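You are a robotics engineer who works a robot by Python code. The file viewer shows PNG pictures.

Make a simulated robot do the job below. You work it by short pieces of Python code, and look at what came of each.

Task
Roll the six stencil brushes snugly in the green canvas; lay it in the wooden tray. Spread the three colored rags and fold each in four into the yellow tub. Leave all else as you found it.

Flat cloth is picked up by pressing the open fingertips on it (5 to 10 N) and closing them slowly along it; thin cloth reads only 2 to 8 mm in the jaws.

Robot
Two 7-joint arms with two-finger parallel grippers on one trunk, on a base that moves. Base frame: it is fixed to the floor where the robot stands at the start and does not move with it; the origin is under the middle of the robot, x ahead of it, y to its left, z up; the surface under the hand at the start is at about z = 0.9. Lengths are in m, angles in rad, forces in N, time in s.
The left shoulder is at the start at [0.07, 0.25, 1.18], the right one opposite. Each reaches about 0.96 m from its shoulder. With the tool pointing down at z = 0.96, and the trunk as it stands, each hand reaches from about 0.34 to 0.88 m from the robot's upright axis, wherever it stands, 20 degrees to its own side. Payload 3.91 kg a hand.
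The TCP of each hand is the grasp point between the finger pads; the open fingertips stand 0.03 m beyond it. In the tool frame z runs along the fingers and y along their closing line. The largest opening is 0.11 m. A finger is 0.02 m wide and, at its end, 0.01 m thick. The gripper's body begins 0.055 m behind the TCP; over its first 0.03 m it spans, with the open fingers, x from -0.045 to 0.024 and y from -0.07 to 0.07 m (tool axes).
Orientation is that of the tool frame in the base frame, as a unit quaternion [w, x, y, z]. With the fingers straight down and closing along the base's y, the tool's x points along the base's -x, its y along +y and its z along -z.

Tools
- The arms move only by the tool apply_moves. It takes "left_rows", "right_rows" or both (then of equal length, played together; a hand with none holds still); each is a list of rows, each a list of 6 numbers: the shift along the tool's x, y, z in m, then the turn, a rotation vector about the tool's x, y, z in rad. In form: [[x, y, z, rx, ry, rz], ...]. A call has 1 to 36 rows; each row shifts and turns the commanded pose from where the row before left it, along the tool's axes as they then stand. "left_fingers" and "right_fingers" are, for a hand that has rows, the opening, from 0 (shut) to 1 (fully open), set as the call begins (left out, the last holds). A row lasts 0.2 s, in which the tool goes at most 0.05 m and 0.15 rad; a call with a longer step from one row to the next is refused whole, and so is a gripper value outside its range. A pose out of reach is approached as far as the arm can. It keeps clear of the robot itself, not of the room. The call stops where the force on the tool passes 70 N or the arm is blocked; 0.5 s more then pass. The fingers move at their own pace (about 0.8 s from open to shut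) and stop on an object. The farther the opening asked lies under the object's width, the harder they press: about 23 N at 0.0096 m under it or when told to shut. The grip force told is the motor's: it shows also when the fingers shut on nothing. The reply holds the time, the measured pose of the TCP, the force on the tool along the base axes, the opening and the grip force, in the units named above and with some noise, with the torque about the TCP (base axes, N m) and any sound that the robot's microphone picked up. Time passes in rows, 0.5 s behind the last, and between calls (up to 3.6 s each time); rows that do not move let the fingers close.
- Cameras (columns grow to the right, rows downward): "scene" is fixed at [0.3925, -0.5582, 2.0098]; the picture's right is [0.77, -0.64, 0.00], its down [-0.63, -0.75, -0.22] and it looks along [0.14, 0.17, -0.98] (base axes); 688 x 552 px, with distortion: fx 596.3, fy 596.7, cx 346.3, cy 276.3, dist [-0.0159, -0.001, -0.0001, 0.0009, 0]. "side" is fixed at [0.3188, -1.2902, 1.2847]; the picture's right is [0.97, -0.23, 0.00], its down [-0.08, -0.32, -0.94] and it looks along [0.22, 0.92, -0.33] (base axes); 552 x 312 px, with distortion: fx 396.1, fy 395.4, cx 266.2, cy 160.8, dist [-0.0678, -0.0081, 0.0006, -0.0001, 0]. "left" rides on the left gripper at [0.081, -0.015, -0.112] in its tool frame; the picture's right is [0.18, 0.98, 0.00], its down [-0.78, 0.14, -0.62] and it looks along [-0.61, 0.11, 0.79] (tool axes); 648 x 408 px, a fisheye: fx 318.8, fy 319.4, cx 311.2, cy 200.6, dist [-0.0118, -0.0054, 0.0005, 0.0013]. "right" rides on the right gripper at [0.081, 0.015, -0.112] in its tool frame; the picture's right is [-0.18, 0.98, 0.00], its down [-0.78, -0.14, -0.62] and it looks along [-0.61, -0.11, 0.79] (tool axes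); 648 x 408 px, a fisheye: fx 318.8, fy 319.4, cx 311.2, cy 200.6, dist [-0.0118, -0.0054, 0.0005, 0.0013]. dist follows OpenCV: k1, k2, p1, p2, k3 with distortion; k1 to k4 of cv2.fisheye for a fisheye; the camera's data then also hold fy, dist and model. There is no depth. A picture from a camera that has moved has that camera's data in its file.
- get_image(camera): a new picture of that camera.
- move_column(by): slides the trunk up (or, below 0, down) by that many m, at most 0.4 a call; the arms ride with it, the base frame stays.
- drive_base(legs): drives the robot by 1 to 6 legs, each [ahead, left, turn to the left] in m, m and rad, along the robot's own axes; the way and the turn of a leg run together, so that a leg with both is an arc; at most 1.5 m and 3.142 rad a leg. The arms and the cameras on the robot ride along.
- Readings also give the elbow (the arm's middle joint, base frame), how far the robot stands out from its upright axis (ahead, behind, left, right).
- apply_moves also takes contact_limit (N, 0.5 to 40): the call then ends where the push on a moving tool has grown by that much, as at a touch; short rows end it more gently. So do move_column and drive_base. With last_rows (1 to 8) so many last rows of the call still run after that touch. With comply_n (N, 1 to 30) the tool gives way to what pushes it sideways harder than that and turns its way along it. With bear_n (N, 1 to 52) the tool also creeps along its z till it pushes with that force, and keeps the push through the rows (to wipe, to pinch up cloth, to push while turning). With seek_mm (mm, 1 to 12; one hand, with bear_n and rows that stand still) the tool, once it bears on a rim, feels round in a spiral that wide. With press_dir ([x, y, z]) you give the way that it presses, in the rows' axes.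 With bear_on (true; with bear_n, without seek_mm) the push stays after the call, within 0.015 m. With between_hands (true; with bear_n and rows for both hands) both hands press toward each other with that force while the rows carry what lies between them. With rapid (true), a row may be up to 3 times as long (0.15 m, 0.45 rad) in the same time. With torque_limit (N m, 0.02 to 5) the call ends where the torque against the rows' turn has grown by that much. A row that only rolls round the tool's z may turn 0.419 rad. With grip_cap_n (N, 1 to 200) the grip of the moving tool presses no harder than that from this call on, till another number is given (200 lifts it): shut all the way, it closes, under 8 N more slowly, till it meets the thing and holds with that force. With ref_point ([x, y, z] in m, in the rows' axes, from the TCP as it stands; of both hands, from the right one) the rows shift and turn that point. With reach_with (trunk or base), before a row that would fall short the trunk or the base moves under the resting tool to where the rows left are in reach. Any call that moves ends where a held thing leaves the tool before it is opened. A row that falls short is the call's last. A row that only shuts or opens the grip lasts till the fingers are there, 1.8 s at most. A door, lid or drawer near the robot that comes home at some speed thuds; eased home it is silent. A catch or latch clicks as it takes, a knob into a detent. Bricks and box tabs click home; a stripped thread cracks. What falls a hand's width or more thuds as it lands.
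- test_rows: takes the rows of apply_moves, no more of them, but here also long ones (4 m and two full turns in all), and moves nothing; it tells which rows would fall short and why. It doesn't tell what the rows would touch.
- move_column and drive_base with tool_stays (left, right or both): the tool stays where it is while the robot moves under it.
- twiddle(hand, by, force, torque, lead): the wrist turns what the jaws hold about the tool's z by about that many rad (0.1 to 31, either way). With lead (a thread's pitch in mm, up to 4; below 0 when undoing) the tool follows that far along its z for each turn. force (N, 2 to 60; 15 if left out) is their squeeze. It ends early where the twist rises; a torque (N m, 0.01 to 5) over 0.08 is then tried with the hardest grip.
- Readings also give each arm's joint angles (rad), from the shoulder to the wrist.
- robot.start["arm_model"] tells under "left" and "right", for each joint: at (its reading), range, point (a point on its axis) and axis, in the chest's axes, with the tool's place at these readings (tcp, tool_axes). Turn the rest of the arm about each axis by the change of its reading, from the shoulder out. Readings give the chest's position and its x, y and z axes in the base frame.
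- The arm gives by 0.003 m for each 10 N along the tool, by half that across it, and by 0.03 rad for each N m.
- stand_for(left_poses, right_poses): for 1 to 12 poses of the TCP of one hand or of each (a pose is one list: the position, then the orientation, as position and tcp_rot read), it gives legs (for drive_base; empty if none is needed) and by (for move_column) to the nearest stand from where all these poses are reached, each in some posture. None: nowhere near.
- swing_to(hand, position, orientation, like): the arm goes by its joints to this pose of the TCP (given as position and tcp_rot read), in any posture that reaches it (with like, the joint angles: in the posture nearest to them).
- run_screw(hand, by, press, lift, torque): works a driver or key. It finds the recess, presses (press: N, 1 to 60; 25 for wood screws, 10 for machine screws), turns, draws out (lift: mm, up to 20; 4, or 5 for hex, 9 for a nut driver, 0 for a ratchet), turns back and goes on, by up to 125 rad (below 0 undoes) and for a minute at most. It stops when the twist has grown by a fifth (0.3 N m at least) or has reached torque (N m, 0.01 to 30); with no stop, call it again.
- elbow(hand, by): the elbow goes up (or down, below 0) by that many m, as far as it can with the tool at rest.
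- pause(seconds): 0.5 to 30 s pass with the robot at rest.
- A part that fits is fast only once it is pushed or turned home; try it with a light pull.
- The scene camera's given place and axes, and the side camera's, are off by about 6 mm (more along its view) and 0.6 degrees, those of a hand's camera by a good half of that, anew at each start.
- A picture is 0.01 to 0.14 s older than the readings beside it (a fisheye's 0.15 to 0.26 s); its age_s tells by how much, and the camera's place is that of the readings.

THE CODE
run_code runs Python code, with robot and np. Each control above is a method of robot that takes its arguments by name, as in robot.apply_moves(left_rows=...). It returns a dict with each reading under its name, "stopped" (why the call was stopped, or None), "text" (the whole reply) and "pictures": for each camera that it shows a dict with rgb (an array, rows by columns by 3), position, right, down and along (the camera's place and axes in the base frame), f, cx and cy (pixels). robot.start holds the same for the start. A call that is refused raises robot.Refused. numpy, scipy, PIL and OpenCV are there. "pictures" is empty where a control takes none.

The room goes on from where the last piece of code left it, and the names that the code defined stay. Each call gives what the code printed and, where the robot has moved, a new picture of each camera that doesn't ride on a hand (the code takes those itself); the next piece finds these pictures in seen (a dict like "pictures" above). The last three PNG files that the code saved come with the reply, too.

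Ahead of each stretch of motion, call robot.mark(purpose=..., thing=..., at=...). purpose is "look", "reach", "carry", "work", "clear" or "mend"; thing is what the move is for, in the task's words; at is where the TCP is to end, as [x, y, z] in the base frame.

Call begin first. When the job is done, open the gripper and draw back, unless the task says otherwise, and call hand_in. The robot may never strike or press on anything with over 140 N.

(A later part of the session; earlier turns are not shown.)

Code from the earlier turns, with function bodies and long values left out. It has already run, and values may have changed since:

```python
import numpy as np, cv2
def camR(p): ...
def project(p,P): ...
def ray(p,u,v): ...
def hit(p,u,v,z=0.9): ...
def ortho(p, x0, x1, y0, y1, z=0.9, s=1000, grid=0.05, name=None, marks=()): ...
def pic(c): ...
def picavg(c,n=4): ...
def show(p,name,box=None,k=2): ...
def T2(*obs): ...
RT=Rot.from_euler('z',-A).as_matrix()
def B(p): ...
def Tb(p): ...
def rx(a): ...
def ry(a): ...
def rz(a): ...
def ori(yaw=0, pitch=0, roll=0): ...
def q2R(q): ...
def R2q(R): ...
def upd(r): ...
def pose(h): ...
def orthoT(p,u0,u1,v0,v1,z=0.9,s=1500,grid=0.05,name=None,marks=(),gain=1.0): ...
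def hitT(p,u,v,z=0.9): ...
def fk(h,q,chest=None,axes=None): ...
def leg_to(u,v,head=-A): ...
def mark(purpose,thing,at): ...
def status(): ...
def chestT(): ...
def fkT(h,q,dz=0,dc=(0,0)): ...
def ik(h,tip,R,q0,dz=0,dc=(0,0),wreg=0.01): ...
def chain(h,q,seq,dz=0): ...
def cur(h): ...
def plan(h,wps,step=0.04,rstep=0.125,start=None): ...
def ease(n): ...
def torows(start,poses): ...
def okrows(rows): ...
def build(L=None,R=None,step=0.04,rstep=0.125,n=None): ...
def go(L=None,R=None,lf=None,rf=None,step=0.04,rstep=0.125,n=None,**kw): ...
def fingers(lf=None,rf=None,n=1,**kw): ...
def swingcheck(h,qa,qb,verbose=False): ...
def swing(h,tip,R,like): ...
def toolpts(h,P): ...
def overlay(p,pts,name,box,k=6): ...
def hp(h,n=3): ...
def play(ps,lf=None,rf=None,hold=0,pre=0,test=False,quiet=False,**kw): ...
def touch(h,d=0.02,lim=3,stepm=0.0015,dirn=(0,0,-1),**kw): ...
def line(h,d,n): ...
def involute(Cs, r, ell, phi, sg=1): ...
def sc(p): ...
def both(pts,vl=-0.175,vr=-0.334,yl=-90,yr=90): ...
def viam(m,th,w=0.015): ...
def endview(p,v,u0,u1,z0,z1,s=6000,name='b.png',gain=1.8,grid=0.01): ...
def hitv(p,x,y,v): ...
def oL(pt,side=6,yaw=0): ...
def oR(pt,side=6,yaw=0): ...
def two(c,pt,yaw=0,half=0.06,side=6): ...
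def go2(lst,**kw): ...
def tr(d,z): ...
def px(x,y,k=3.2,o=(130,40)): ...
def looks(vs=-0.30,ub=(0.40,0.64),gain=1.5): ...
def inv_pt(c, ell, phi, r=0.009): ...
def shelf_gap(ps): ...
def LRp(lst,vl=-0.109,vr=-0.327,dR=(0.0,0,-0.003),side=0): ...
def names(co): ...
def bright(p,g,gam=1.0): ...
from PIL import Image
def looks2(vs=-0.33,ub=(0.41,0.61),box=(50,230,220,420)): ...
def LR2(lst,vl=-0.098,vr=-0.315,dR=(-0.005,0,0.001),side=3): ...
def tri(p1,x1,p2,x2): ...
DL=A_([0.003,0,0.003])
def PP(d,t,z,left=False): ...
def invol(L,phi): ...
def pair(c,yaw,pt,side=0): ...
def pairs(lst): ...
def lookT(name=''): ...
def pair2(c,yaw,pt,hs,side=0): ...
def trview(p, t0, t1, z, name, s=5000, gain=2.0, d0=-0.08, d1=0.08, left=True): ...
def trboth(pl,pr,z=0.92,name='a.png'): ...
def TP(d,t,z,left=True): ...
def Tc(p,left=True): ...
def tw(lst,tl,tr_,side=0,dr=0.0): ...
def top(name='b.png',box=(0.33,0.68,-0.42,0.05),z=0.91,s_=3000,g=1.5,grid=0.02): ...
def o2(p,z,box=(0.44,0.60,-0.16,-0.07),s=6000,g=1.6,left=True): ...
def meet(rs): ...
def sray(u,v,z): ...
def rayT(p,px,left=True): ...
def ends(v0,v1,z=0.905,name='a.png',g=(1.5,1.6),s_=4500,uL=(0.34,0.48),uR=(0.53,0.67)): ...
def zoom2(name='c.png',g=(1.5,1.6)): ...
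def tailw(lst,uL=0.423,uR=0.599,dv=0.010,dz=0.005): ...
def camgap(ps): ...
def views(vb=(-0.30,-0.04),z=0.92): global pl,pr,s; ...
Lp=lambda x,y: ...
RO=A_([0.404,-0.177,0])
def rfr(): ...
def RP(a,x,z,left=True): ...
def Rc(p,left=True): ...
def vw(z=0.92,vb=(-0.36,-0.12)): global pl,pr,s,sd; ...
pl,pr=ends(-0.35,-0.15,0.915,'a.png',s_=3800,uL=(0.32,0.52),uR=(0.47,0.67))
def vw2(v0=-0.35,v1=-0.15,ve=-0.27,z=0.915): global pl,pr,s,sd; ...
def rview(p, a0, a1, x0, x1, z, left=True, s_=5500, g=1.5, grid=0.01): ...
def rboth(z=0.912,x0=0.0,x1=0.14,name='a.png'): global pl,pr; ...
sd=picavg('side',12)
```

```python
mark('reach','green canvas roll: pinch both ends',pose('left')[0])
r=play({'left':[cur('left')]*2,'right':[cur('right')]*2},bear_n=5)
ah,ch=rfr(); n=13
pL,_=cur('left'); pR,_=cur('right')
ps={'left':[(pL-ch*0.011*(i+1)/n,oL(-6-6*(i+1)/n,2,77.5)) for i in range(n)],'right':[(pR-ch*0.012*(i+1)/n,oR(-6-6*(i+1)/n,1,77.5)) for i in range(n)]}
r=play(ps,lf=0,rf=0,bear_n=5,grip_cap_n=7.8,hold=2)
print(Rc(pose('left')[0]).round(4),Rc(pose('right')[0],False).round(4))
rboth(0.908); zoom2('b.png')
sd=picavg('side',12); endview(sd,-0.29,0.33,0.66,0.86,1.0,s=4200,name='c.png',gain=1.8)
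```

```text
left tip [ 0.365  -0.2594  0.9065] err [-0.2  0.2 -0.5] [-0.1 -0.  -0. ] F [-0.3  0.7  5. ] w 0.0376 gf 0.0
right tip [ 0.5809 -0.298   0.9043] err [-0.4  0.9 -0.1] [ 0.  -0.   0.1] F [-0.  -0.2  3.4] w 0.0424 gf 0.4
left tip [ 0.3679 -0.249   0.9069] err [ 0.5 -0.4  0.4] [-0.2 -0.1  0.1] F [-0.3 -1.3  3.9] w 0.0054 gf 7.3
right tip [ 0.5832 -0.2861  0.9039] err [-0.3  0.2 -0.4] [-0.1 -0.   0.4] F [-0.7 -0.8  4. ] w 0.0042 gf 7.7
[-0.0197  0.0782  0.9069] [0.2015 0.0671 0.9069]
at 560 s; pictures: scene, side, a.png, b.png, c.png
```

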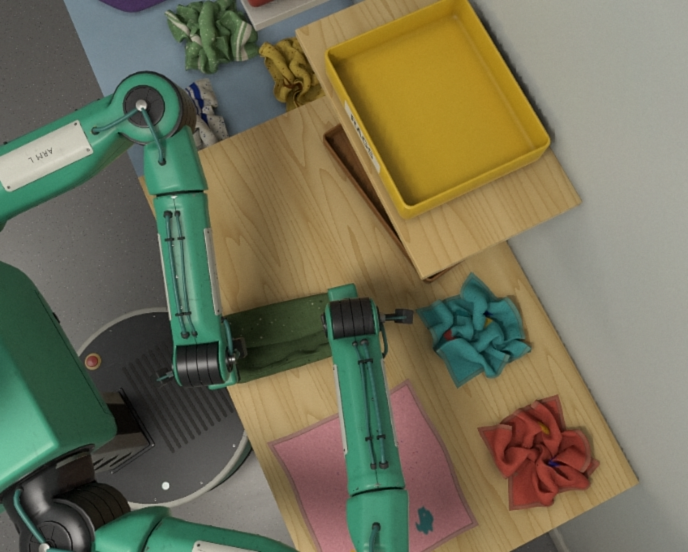

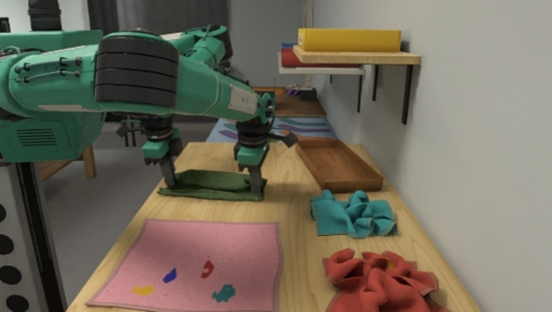

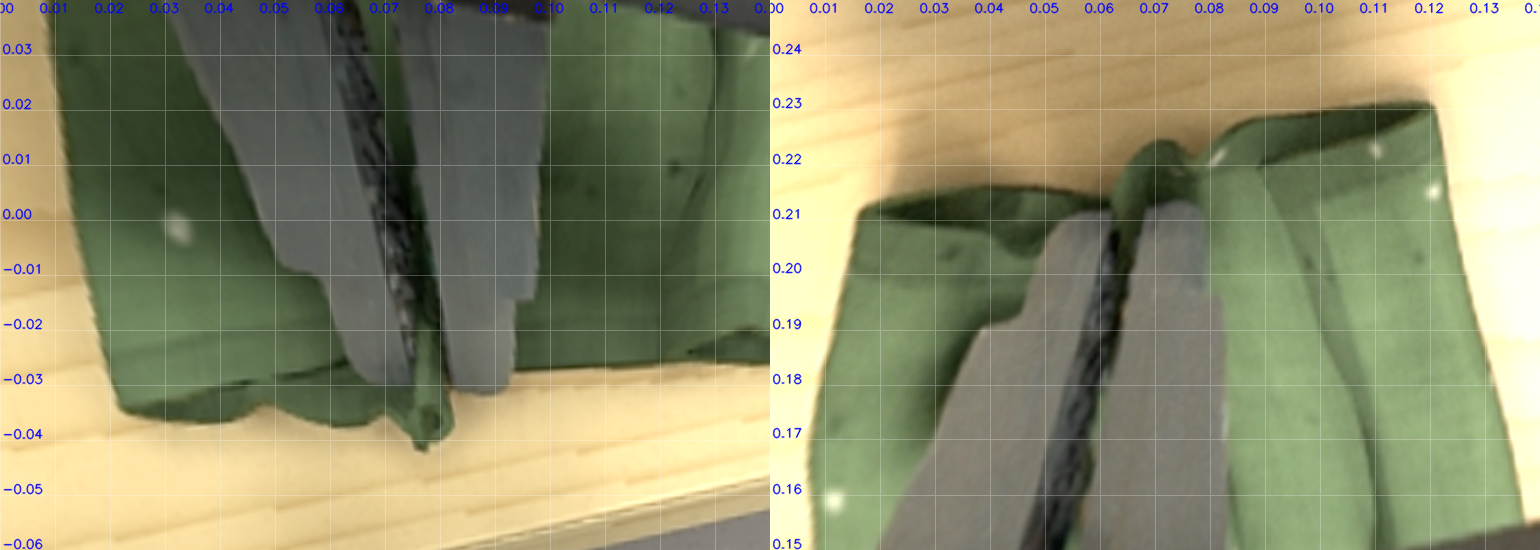

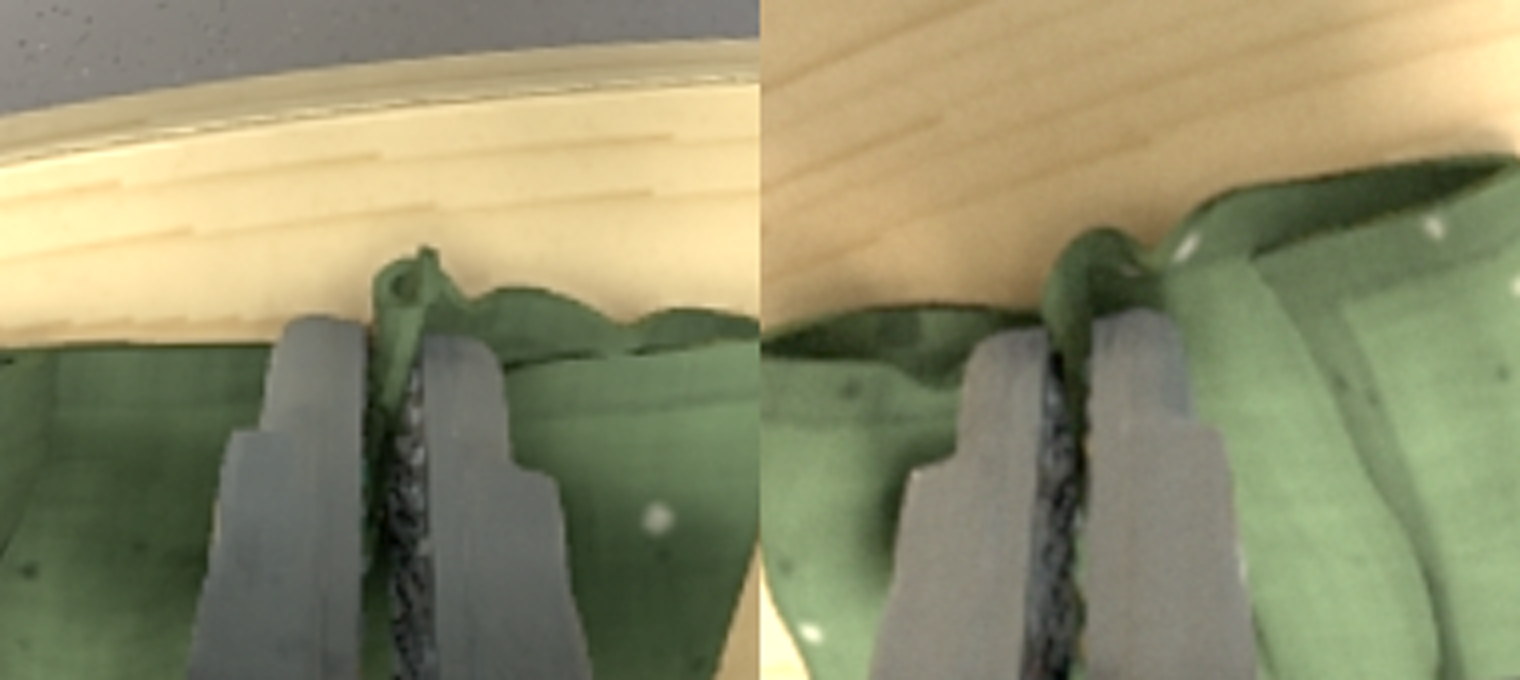

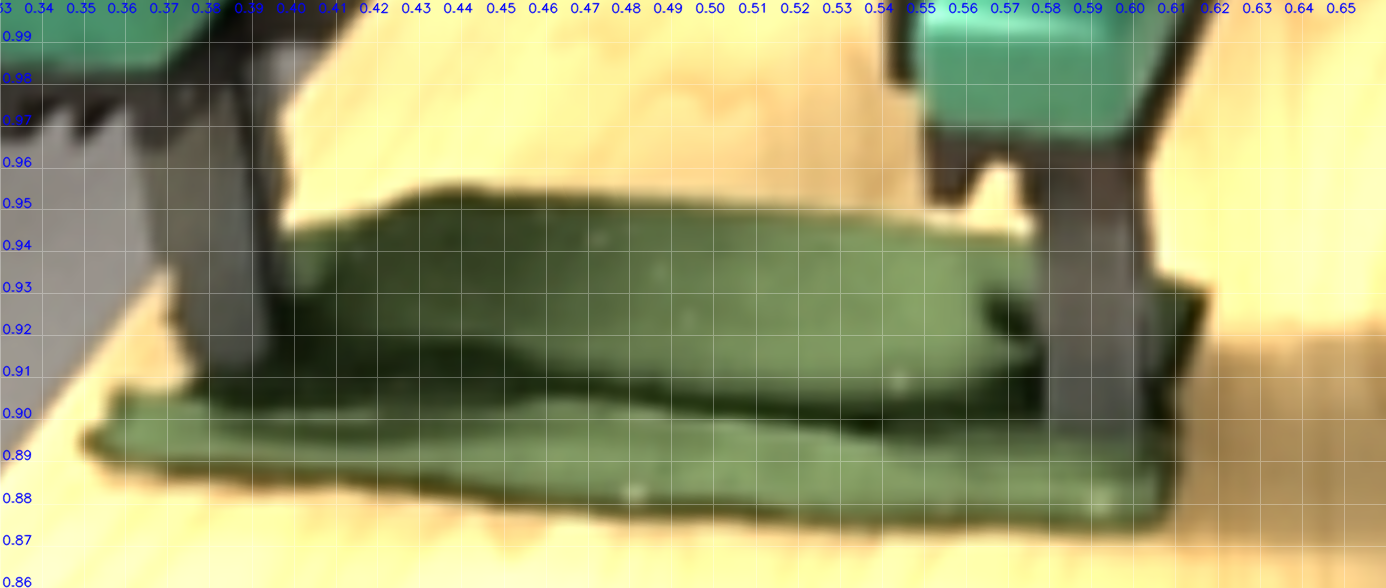

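```python
mark('mend','green canvas: open out the folded hem',RP(0.025,0.135,0.94))
r=play({'left':line('left',(0,0,0.003),1),'right':line('right',(0,0,0.003),1)},lf=0.016,rf=0.016,grip_cap_n=200,hold=1)
r=go(L=[(RP(-0.021,0.084,0.932),oL(-8,3,77.5)),(RP(-0.005,0.112,0.946),oL(2,5,77.5))],R=[(RP(0.203,0.073,0.932,False),oR(-8,2,77.5)),(RP(0.19,0.104,0.946,False),oR(2,4,77.5))],step=0.015,rstep=0.1)
r=go(L=[(RP(0.022,0.137,0.940),oL(8,6,77.5))],R=[(RP(0.160,0.128,0.940,False),oR(8,6,77.5))],lf=0.06,rf=0.06,step=0.015,rstep=0.1)
pl=hp('left',6);pr=hp('right',6)
Image.fromarray(np.hstack([rview(pl,-0.05,0.07,0.04,0.18,0.908),rview(pr,0.125,0.245,0.04,0.18,0.908,False,g=1.6)])).save('a.png')
s=picavg('scene',12); Image.fromarray(rview(sc(s),-0.06,0.25,-0.01,0.2,0.91,s_=3200,grid=0.02)).save('b.png')
sd=picavg('side',12); endview(sd,-0.32,0.33,0.66,0.87,1.0,s=4200,name='c.png',gain=1.8)
```

```text
left tip [ 0.3676 -0.2486  0.9083] err [-0.3  0.4 -1.6] [0.1 0.1 0. ] F [-0.3  0.   0.4] w 0.0163 gf 0.0
right tip [ 0.5834 -0.2862  0.9052] err [ 0.2 -0.1 -1.7] [0.1 0.  0. ] F [0.1 0.8 1.2] w 0.016 gf 0.0
left tip [ 0.3755 -0.285   0.9461] err [0.6 0.3 0.1] [ 0.  -0.2 -0.2] F [-0.2  0.   0.6] w 0.0163 gf 0.1
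right tip [ 0.564  -0.3195  0.9425] err [-0.   0.2 -0.5] [ 0.1  0.1 -0.3] F [-0.4  0.4  0.8] w 0.0162 gf 0.1
left tip [ 0.3949 -0.316   0.94  ] err [-0.9 -0.5  0. ] [ 0.2 -0.   0.2] F [-0.1 -0.1  0.6] w 0.0598 gf 0.0
right tip [ 0.5294 -0.337   0.9378] err [-0.1 -0.4  0.8] [-0.1 -0.2 -0.1] F [-0.1  0.4  0.5] w 0.0598 gf 0.1
at 563 s; pictures: scene, side, a.png, b.png, c.png
```

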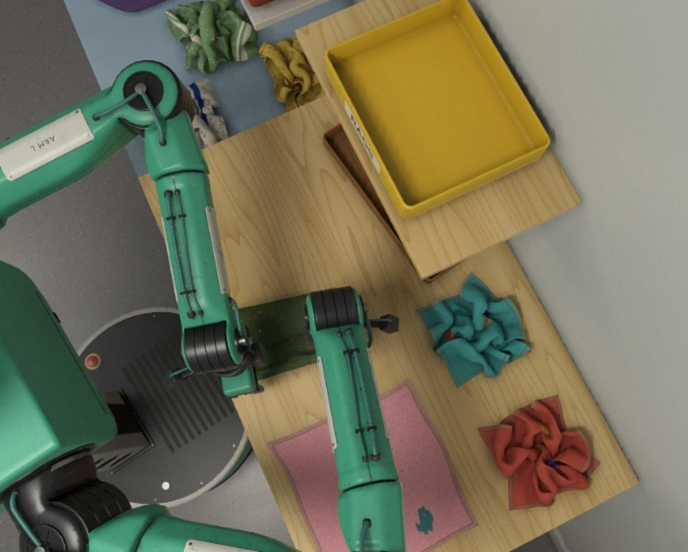

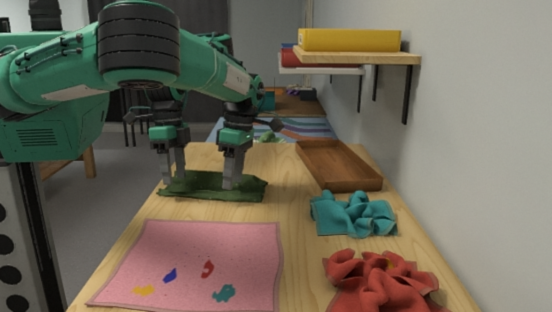

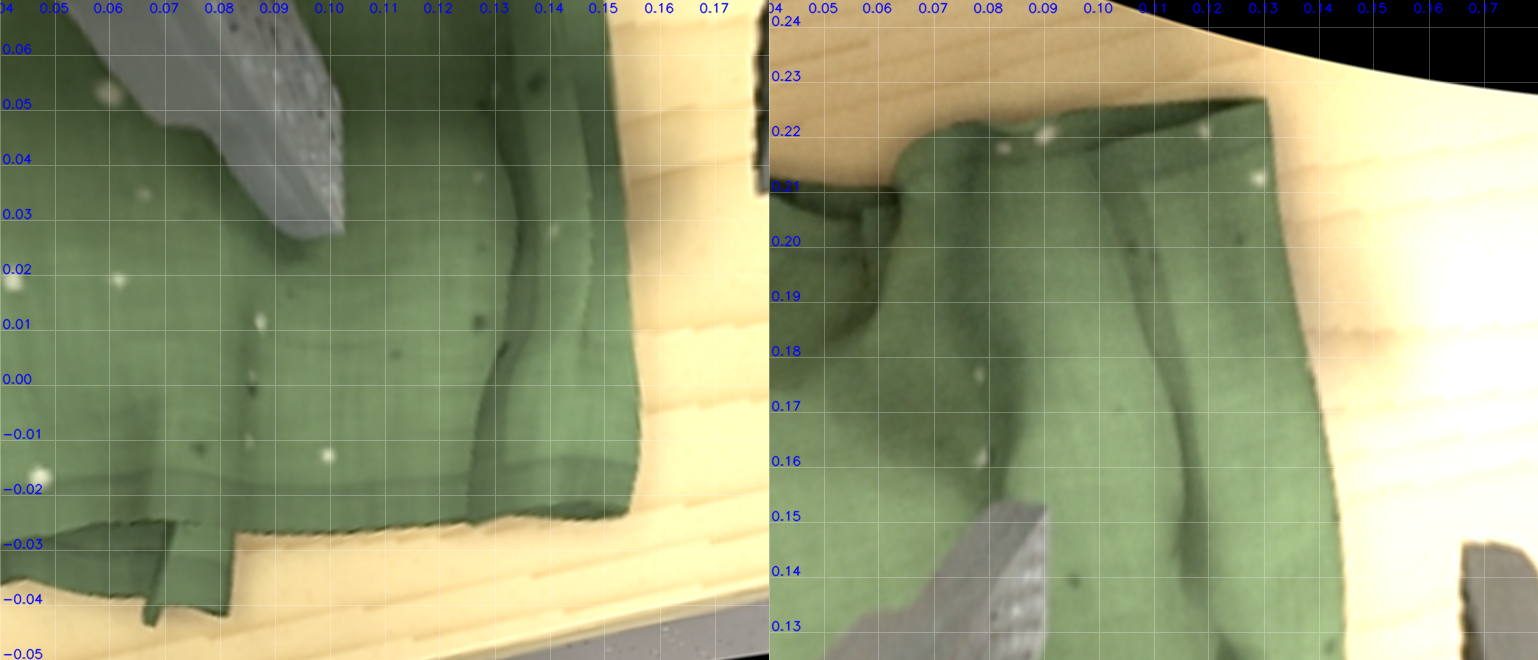

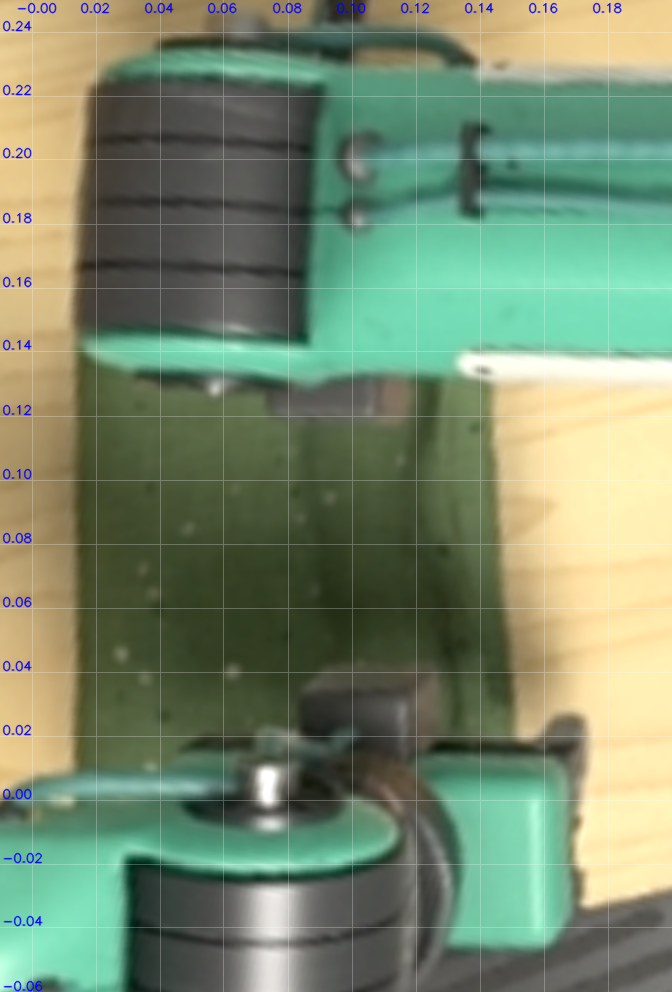

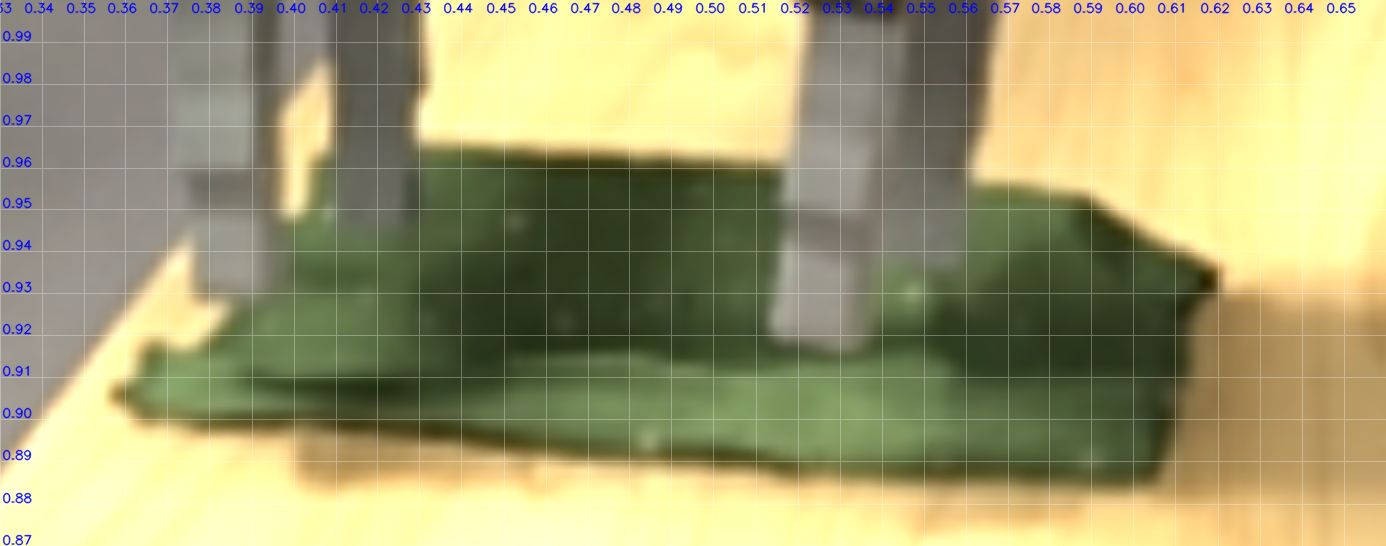

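```python
def sw(lst,aL=0.022,aR=0.160,dx=-0.013,pt=8):
    # lst of (x of the trailing finger's inner face on the near end, z of tip centre)
    return dict(L=[(RP(aL,x+0.0297,z),oL(pt,6,77.5)) for x,z in lst],R=[(RP(aR,x+dx+0.0297,z,False),oR(pt,6,77.5)) for x,z in lst])
mark('mend','green canvas: open out the folded hem',RP(0.022,0.19,0.915))
r=go(**sw([(0.118,0.922),(0.122,0.9112)]),step=0.01)
r=go(**sw([(0.148,0.9112),(0.160,0.915)]),step=0.005)
def lk3(x0=0.06,x1=0.20):
    global pl,pr,s,sd
    pl=hp('left',6);pr=hp('right',6)
    Image.fromarray(np.hstack([rview(pl,-0.05,0.07,x0,x1,0.908),rview(pr,0.125,0.245,x0,x1,0.908,False,g=1.6)])).save('a.png')
    s=picavg('scene',12); Image.fromarray(rview(sc(s),-0.06,0.25,-0.01,0.23,0.91,s_=3200,grid=0.02)).save('b.png')
    sd=picavg('side',12); endview(sd,-0.34,0.33,0.66,0.87,1.0,s=4200,name='c.png',gain=1.8)
lk3()
```

```text
left tip [ 0.3926 -0.3296  0.9113] err [-0.   0.3  0.1] [-0.1  0.2 -0.3] F [-0.2 -0.3  0.7] w 0.0598 gf 0.0
right tip [ 0.5276 -0.3471  0.9078] err [ 0.4 -0.  -0.4] [-0.1 -0.1 -0.1] F [-0.2  0.7  1.1] w 0.0598 gf 0.1
left tip [ 0.3846 -0.3665  0.915 ] err [ 0.1  0.4 -0. ] [-0.1  0.3 -0.3] F [-0.5 -0.   0.3] w 0.0598 gf 0.1
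right tip [ 0.5189 -0.3837  0.9118] err [-0.1  0.4 -0.2] [ 0.2  0.3 -0.1] F [-0.4  0.8  0.5] w 0.0598 gf 0.0
at 567 s; pictures: scene, side, a.png, b.png, c.png
```

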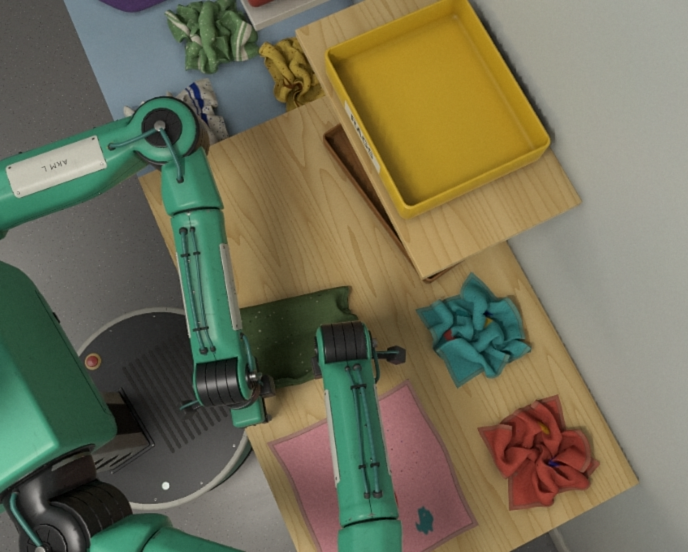

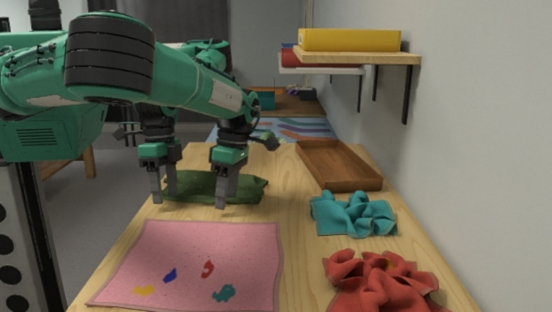

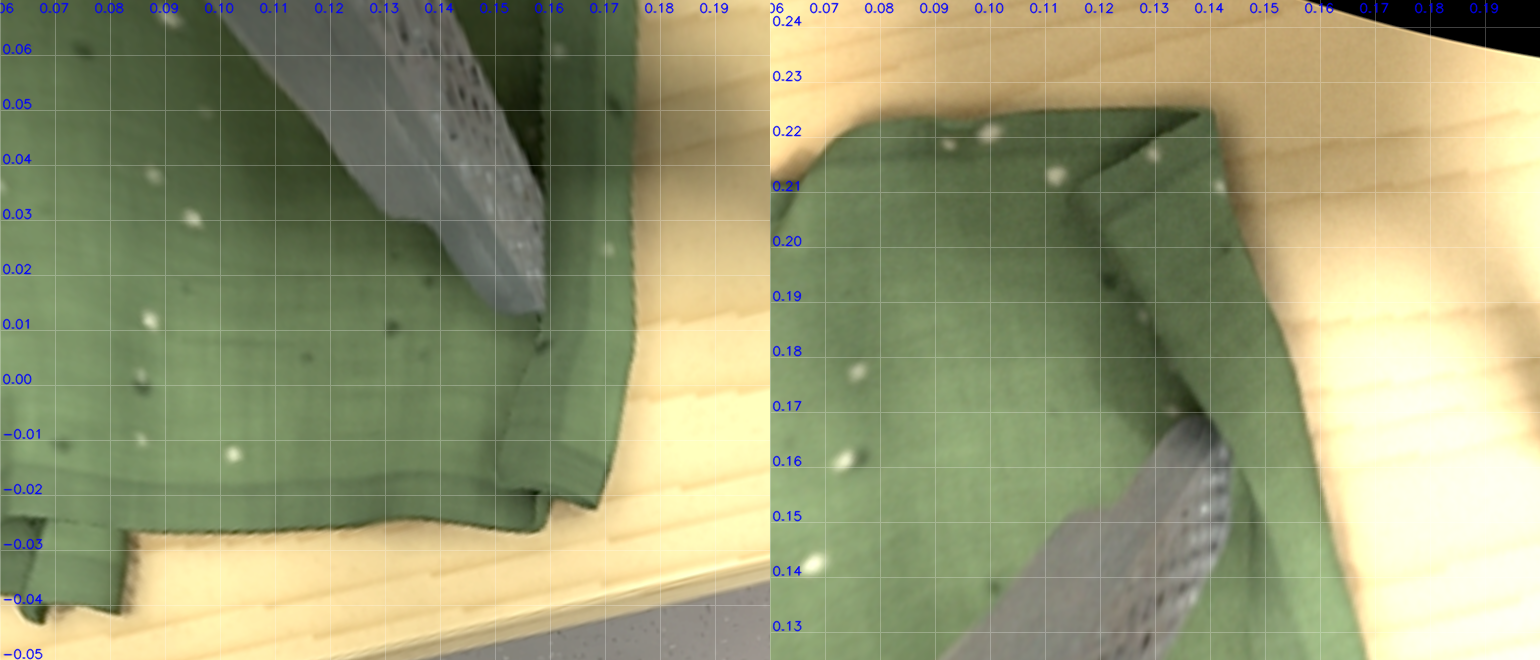

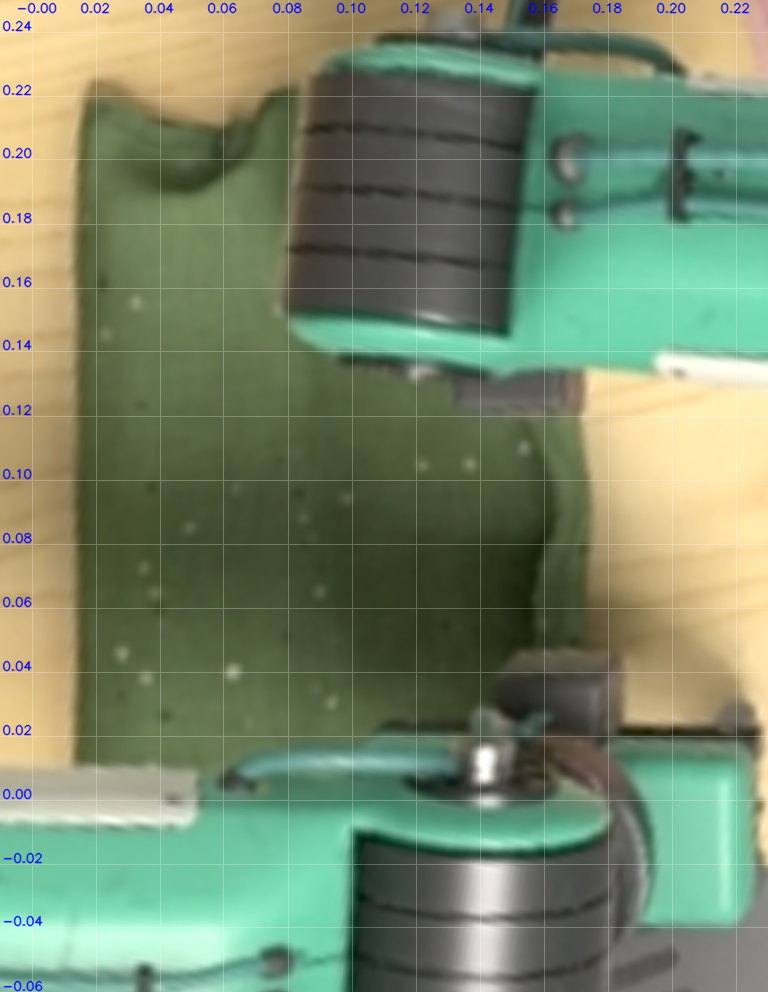

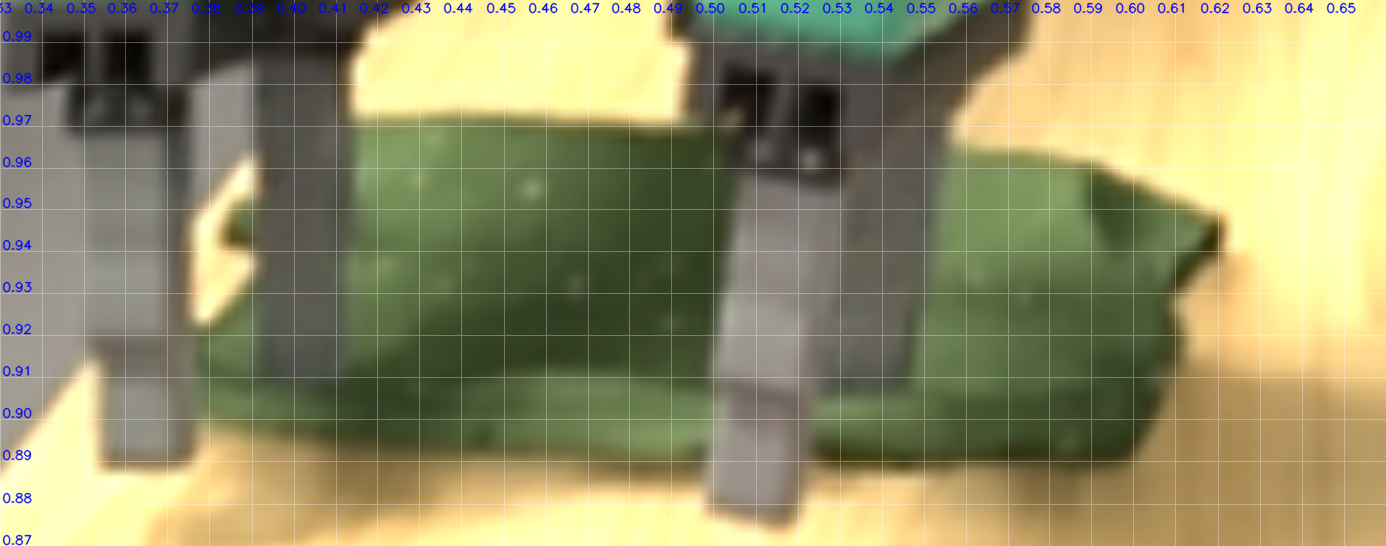

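```python
r=go(**sw([(0.176,0.916),(0.186,0.913),(0.194,0.9112)],dx=-0.008),step=0.005)
lk3(0.09,0.23)
```

```text
left tip [ 0.3777 -0.4007  0.9111] err [ 0.6 -0.5 -0.1] [ 0.2 -0.4  0.3] F [-0.2  0.   1. ] w 0.0598 gf 0.2
right tip [ 0.5103 -0.4223  0.9087] err [-0.2 -0.   0.5] [ 0.1 -0.1  0.4] F [-0.1  0.6  0.6] w 0.0598 gf 0.2
at 569 s; pictures: scene, side, a.png, b.png, c.png
```

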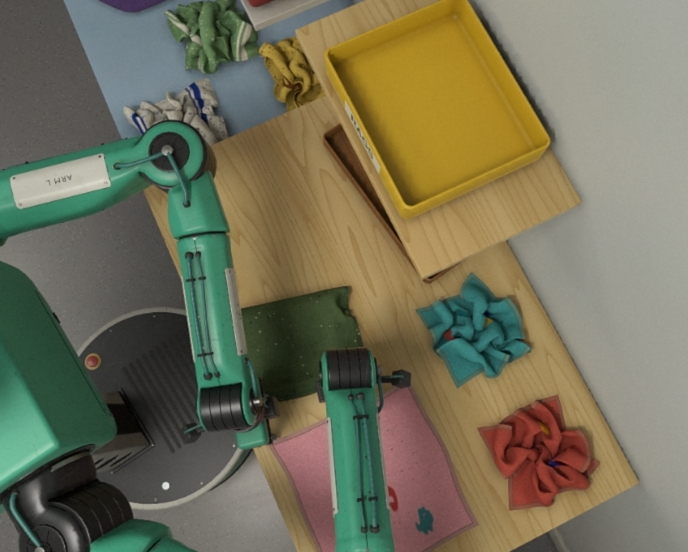

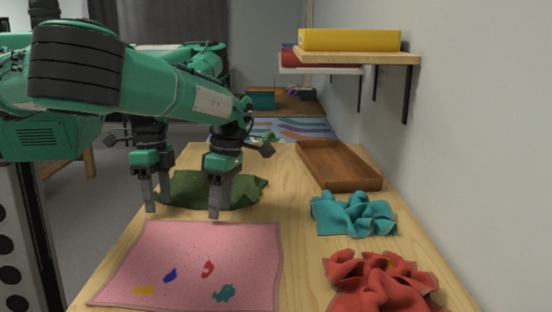

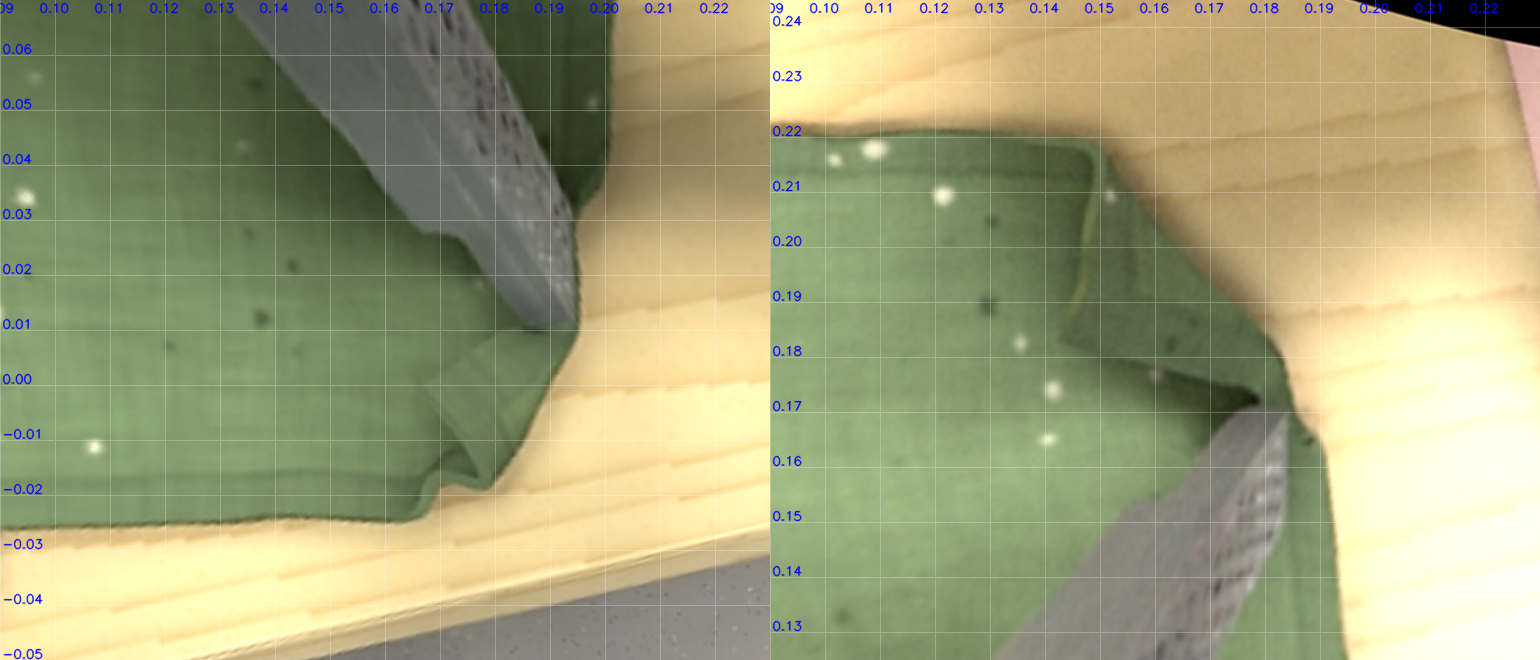

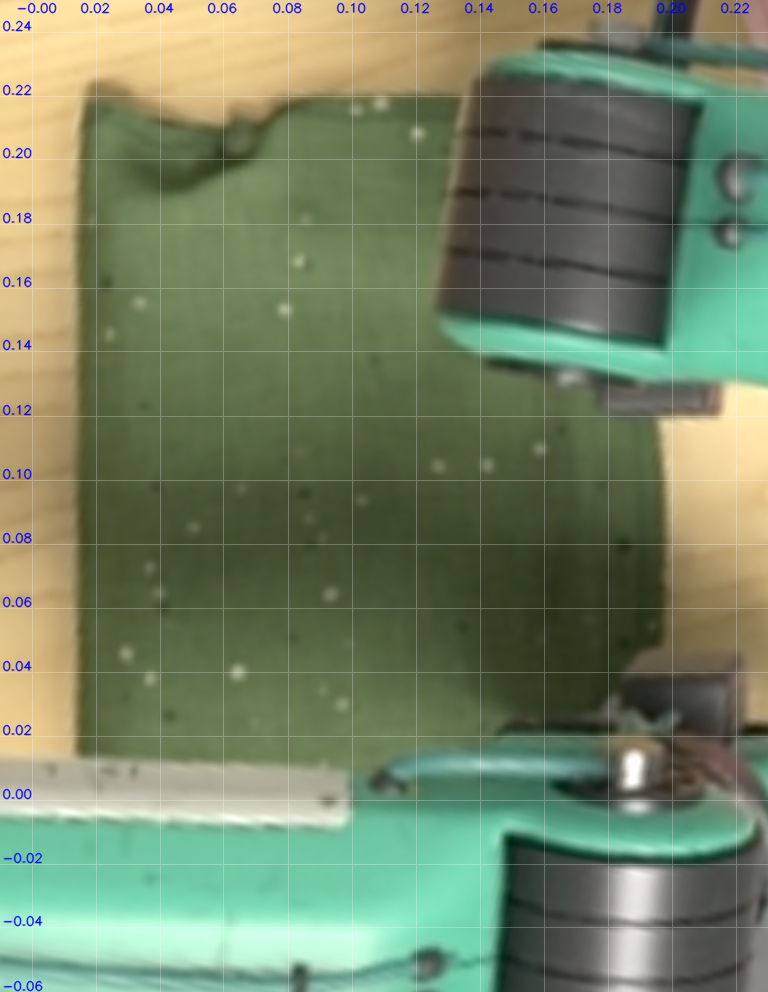

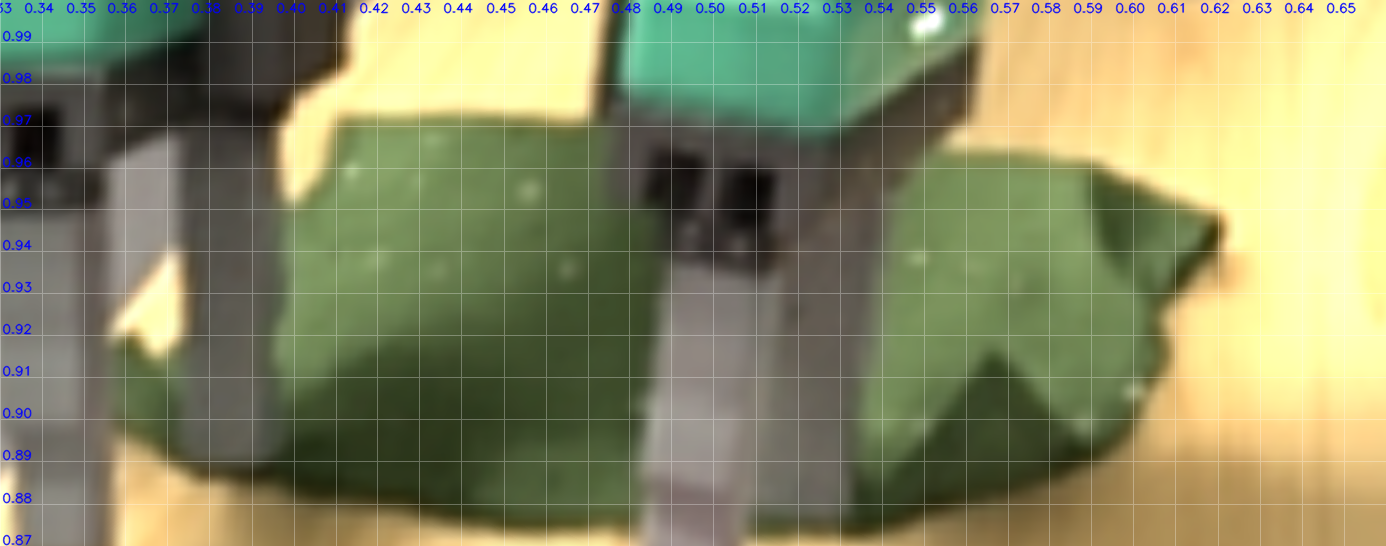

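```python
r=go(L=[(RP(0.008,0.186+0.0297,0.9115),oL(8,5,77.5)),(RP(-0.022,0.191+0.0297,0.9108),oL(8,3,77.5))],R=[(RP(0.178,0.176+0.0297,0.9115,False),oR(8,5,77.5)),(RP(0.216,0.180+0.0297,0.9108,False),oR(8,3,77.5))],step=0.007)
lk3(0.09,0.23)
```

```text
left tip [ 0.3341 -0.3875  0.9101] err [-0.6  0.2 -0.7] [ 0.1 -0.1  0.1] F [-0.2 -0.5  0.5] w 0.0598 gf 0.1
right tip [ 0.5674 -0.4282  0.9078] err [0.9 0.3 0. ] [ 0.1  0.  -0.3] F [-0.7  1.1  2.5] w 0.0598 gf 0.0
at 571 s; pictures: scene, side, a.png, b.png, c.png
```

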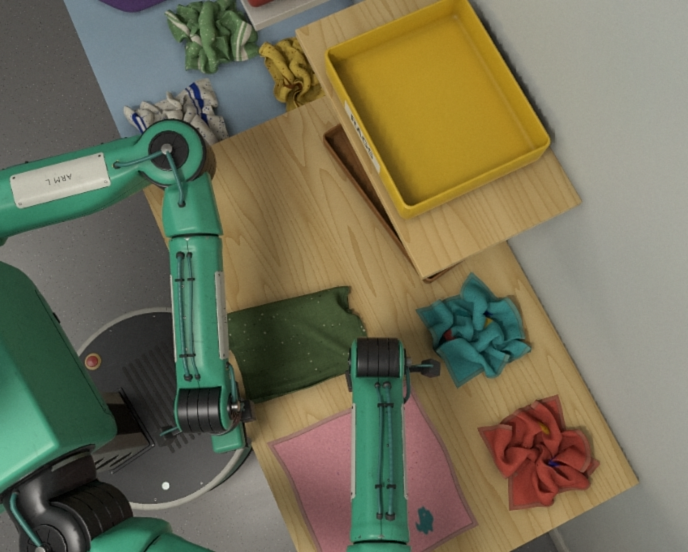

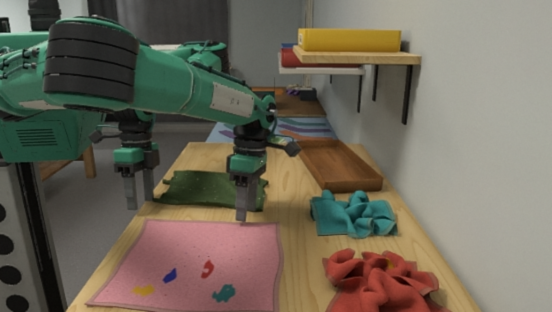

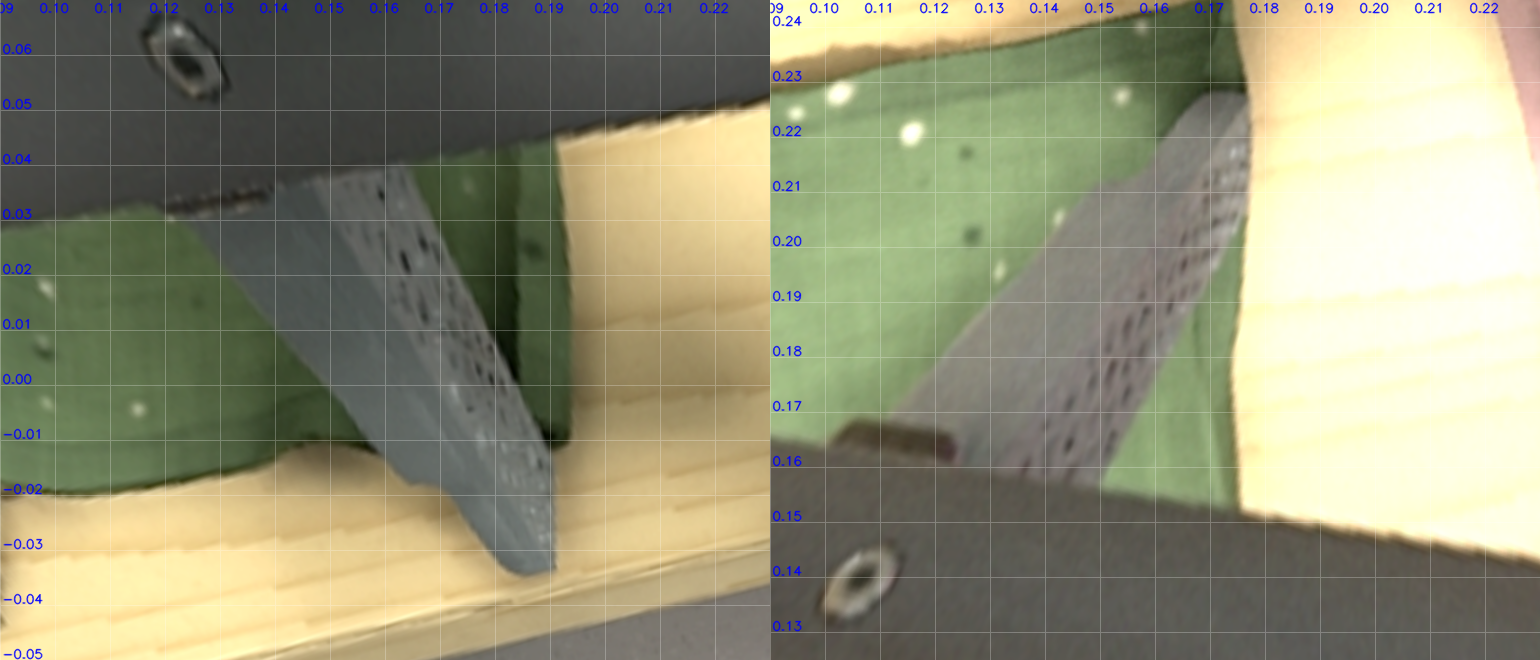

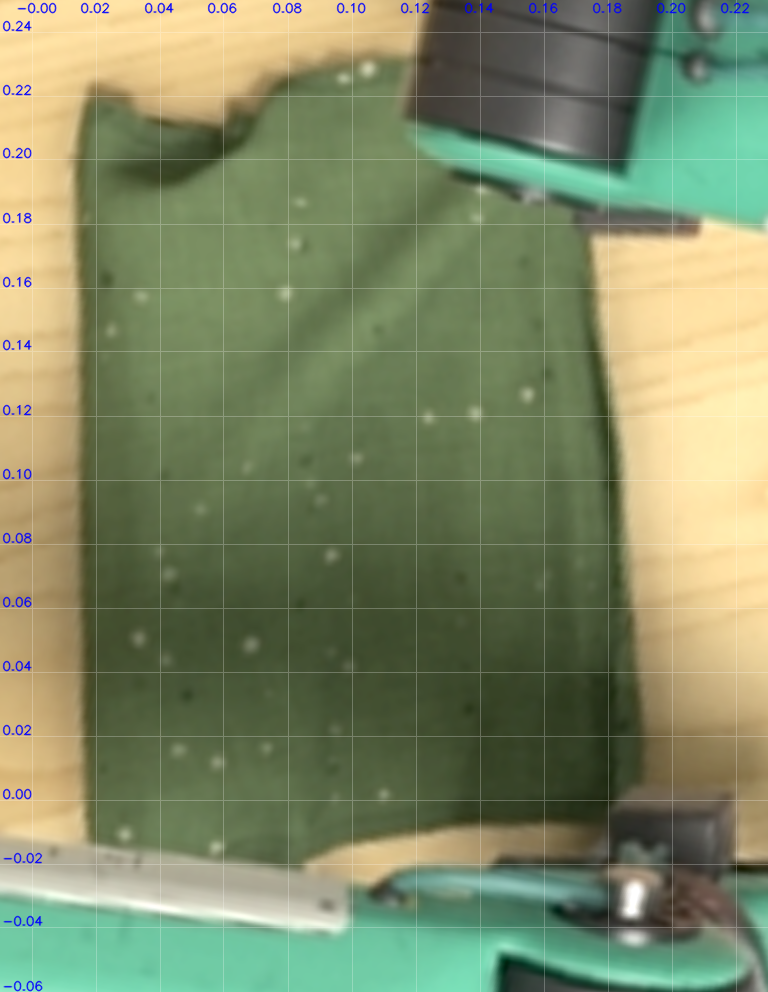

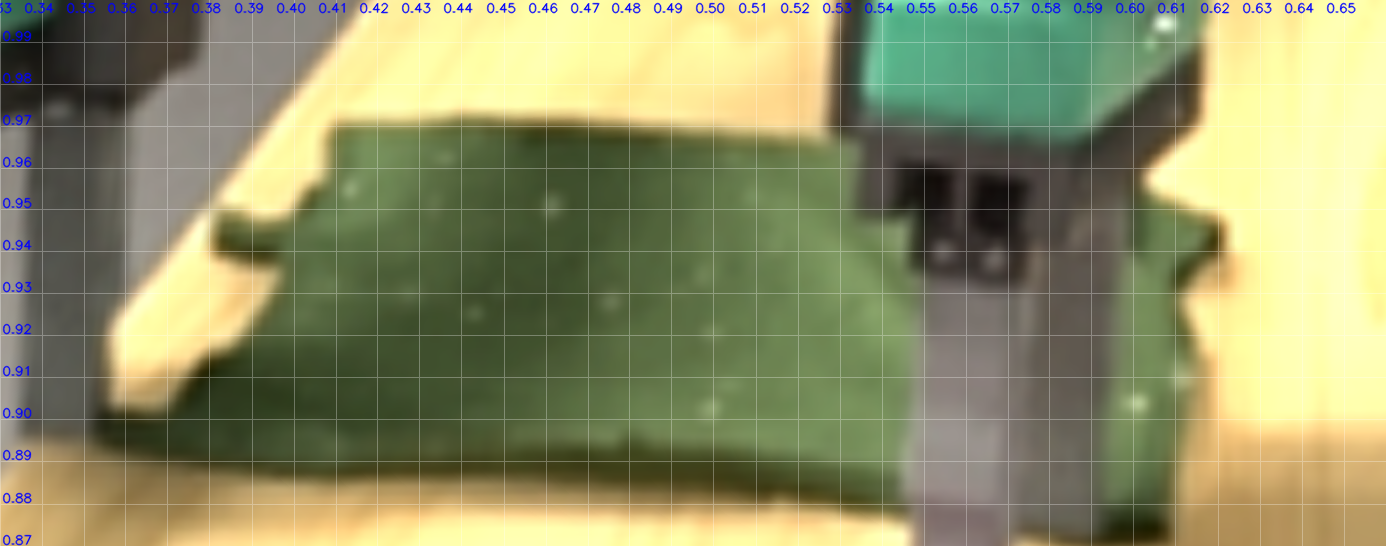

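```python
r=go(L=[(RP(-0.018,0.178+0.0297,0.922),oL(8,3,77.5)),(RP(0.004,0.176+0.0297,0.922),oL(8,2,77.5)),(RP(0.008,0.176+0.0297,0.910),oL(8,2,77.5))],step=0.012)
r=play({'left':[cur('left')]*2,'right':[cur('right')]*2},bear_n=2)
ah,ch=rfr()
r=play({'left':line('left',-ah*0.022-ch*0.001,5),'right':line('right',-ah*0.021+ch*0.006,5)},bear_n=2)
lk3(0.09,0.23)
```

```text
left tip [ 0.3674 -0.3792  0.9104] err [0.2 0.3 0.4] [-0.1  0.1  0.1] F [-0.2 -0.4  0.4] w 0.0598 gf 0.1
left tip [ 0.3677 -0.3796  0.9099] err [ 0.2 -0.4 -0.5] [0.1 0.  0. ] F [-0.4 -0.2  1.1] w 0.0598 gf 0.0
right tip [ 0.5674 -0.4283  0.9079] err [ 0.1 -0.2  0.2] [0. 0. 0.] F [-0.5  0.9  1.7] w 0.0598 gf 0.2
left tip [ 0.3466 -0.3744  0.9095] err [ 0.2 -0.5 -0.4] [ 0.  -0.1 -0.1] F [ 0.7 -0.6  3.2] w 0.0598 gf 0.1
right tip [ 0.5448 -0.4298  0.908 ] err [-0.8 -0.2  0.1] [0. 0. 0.] F [0.3 0.6 1.2] w 0.0598 gf 0.0
at 575 s; pictures: scene, side, a.png, b.png, c.png
```

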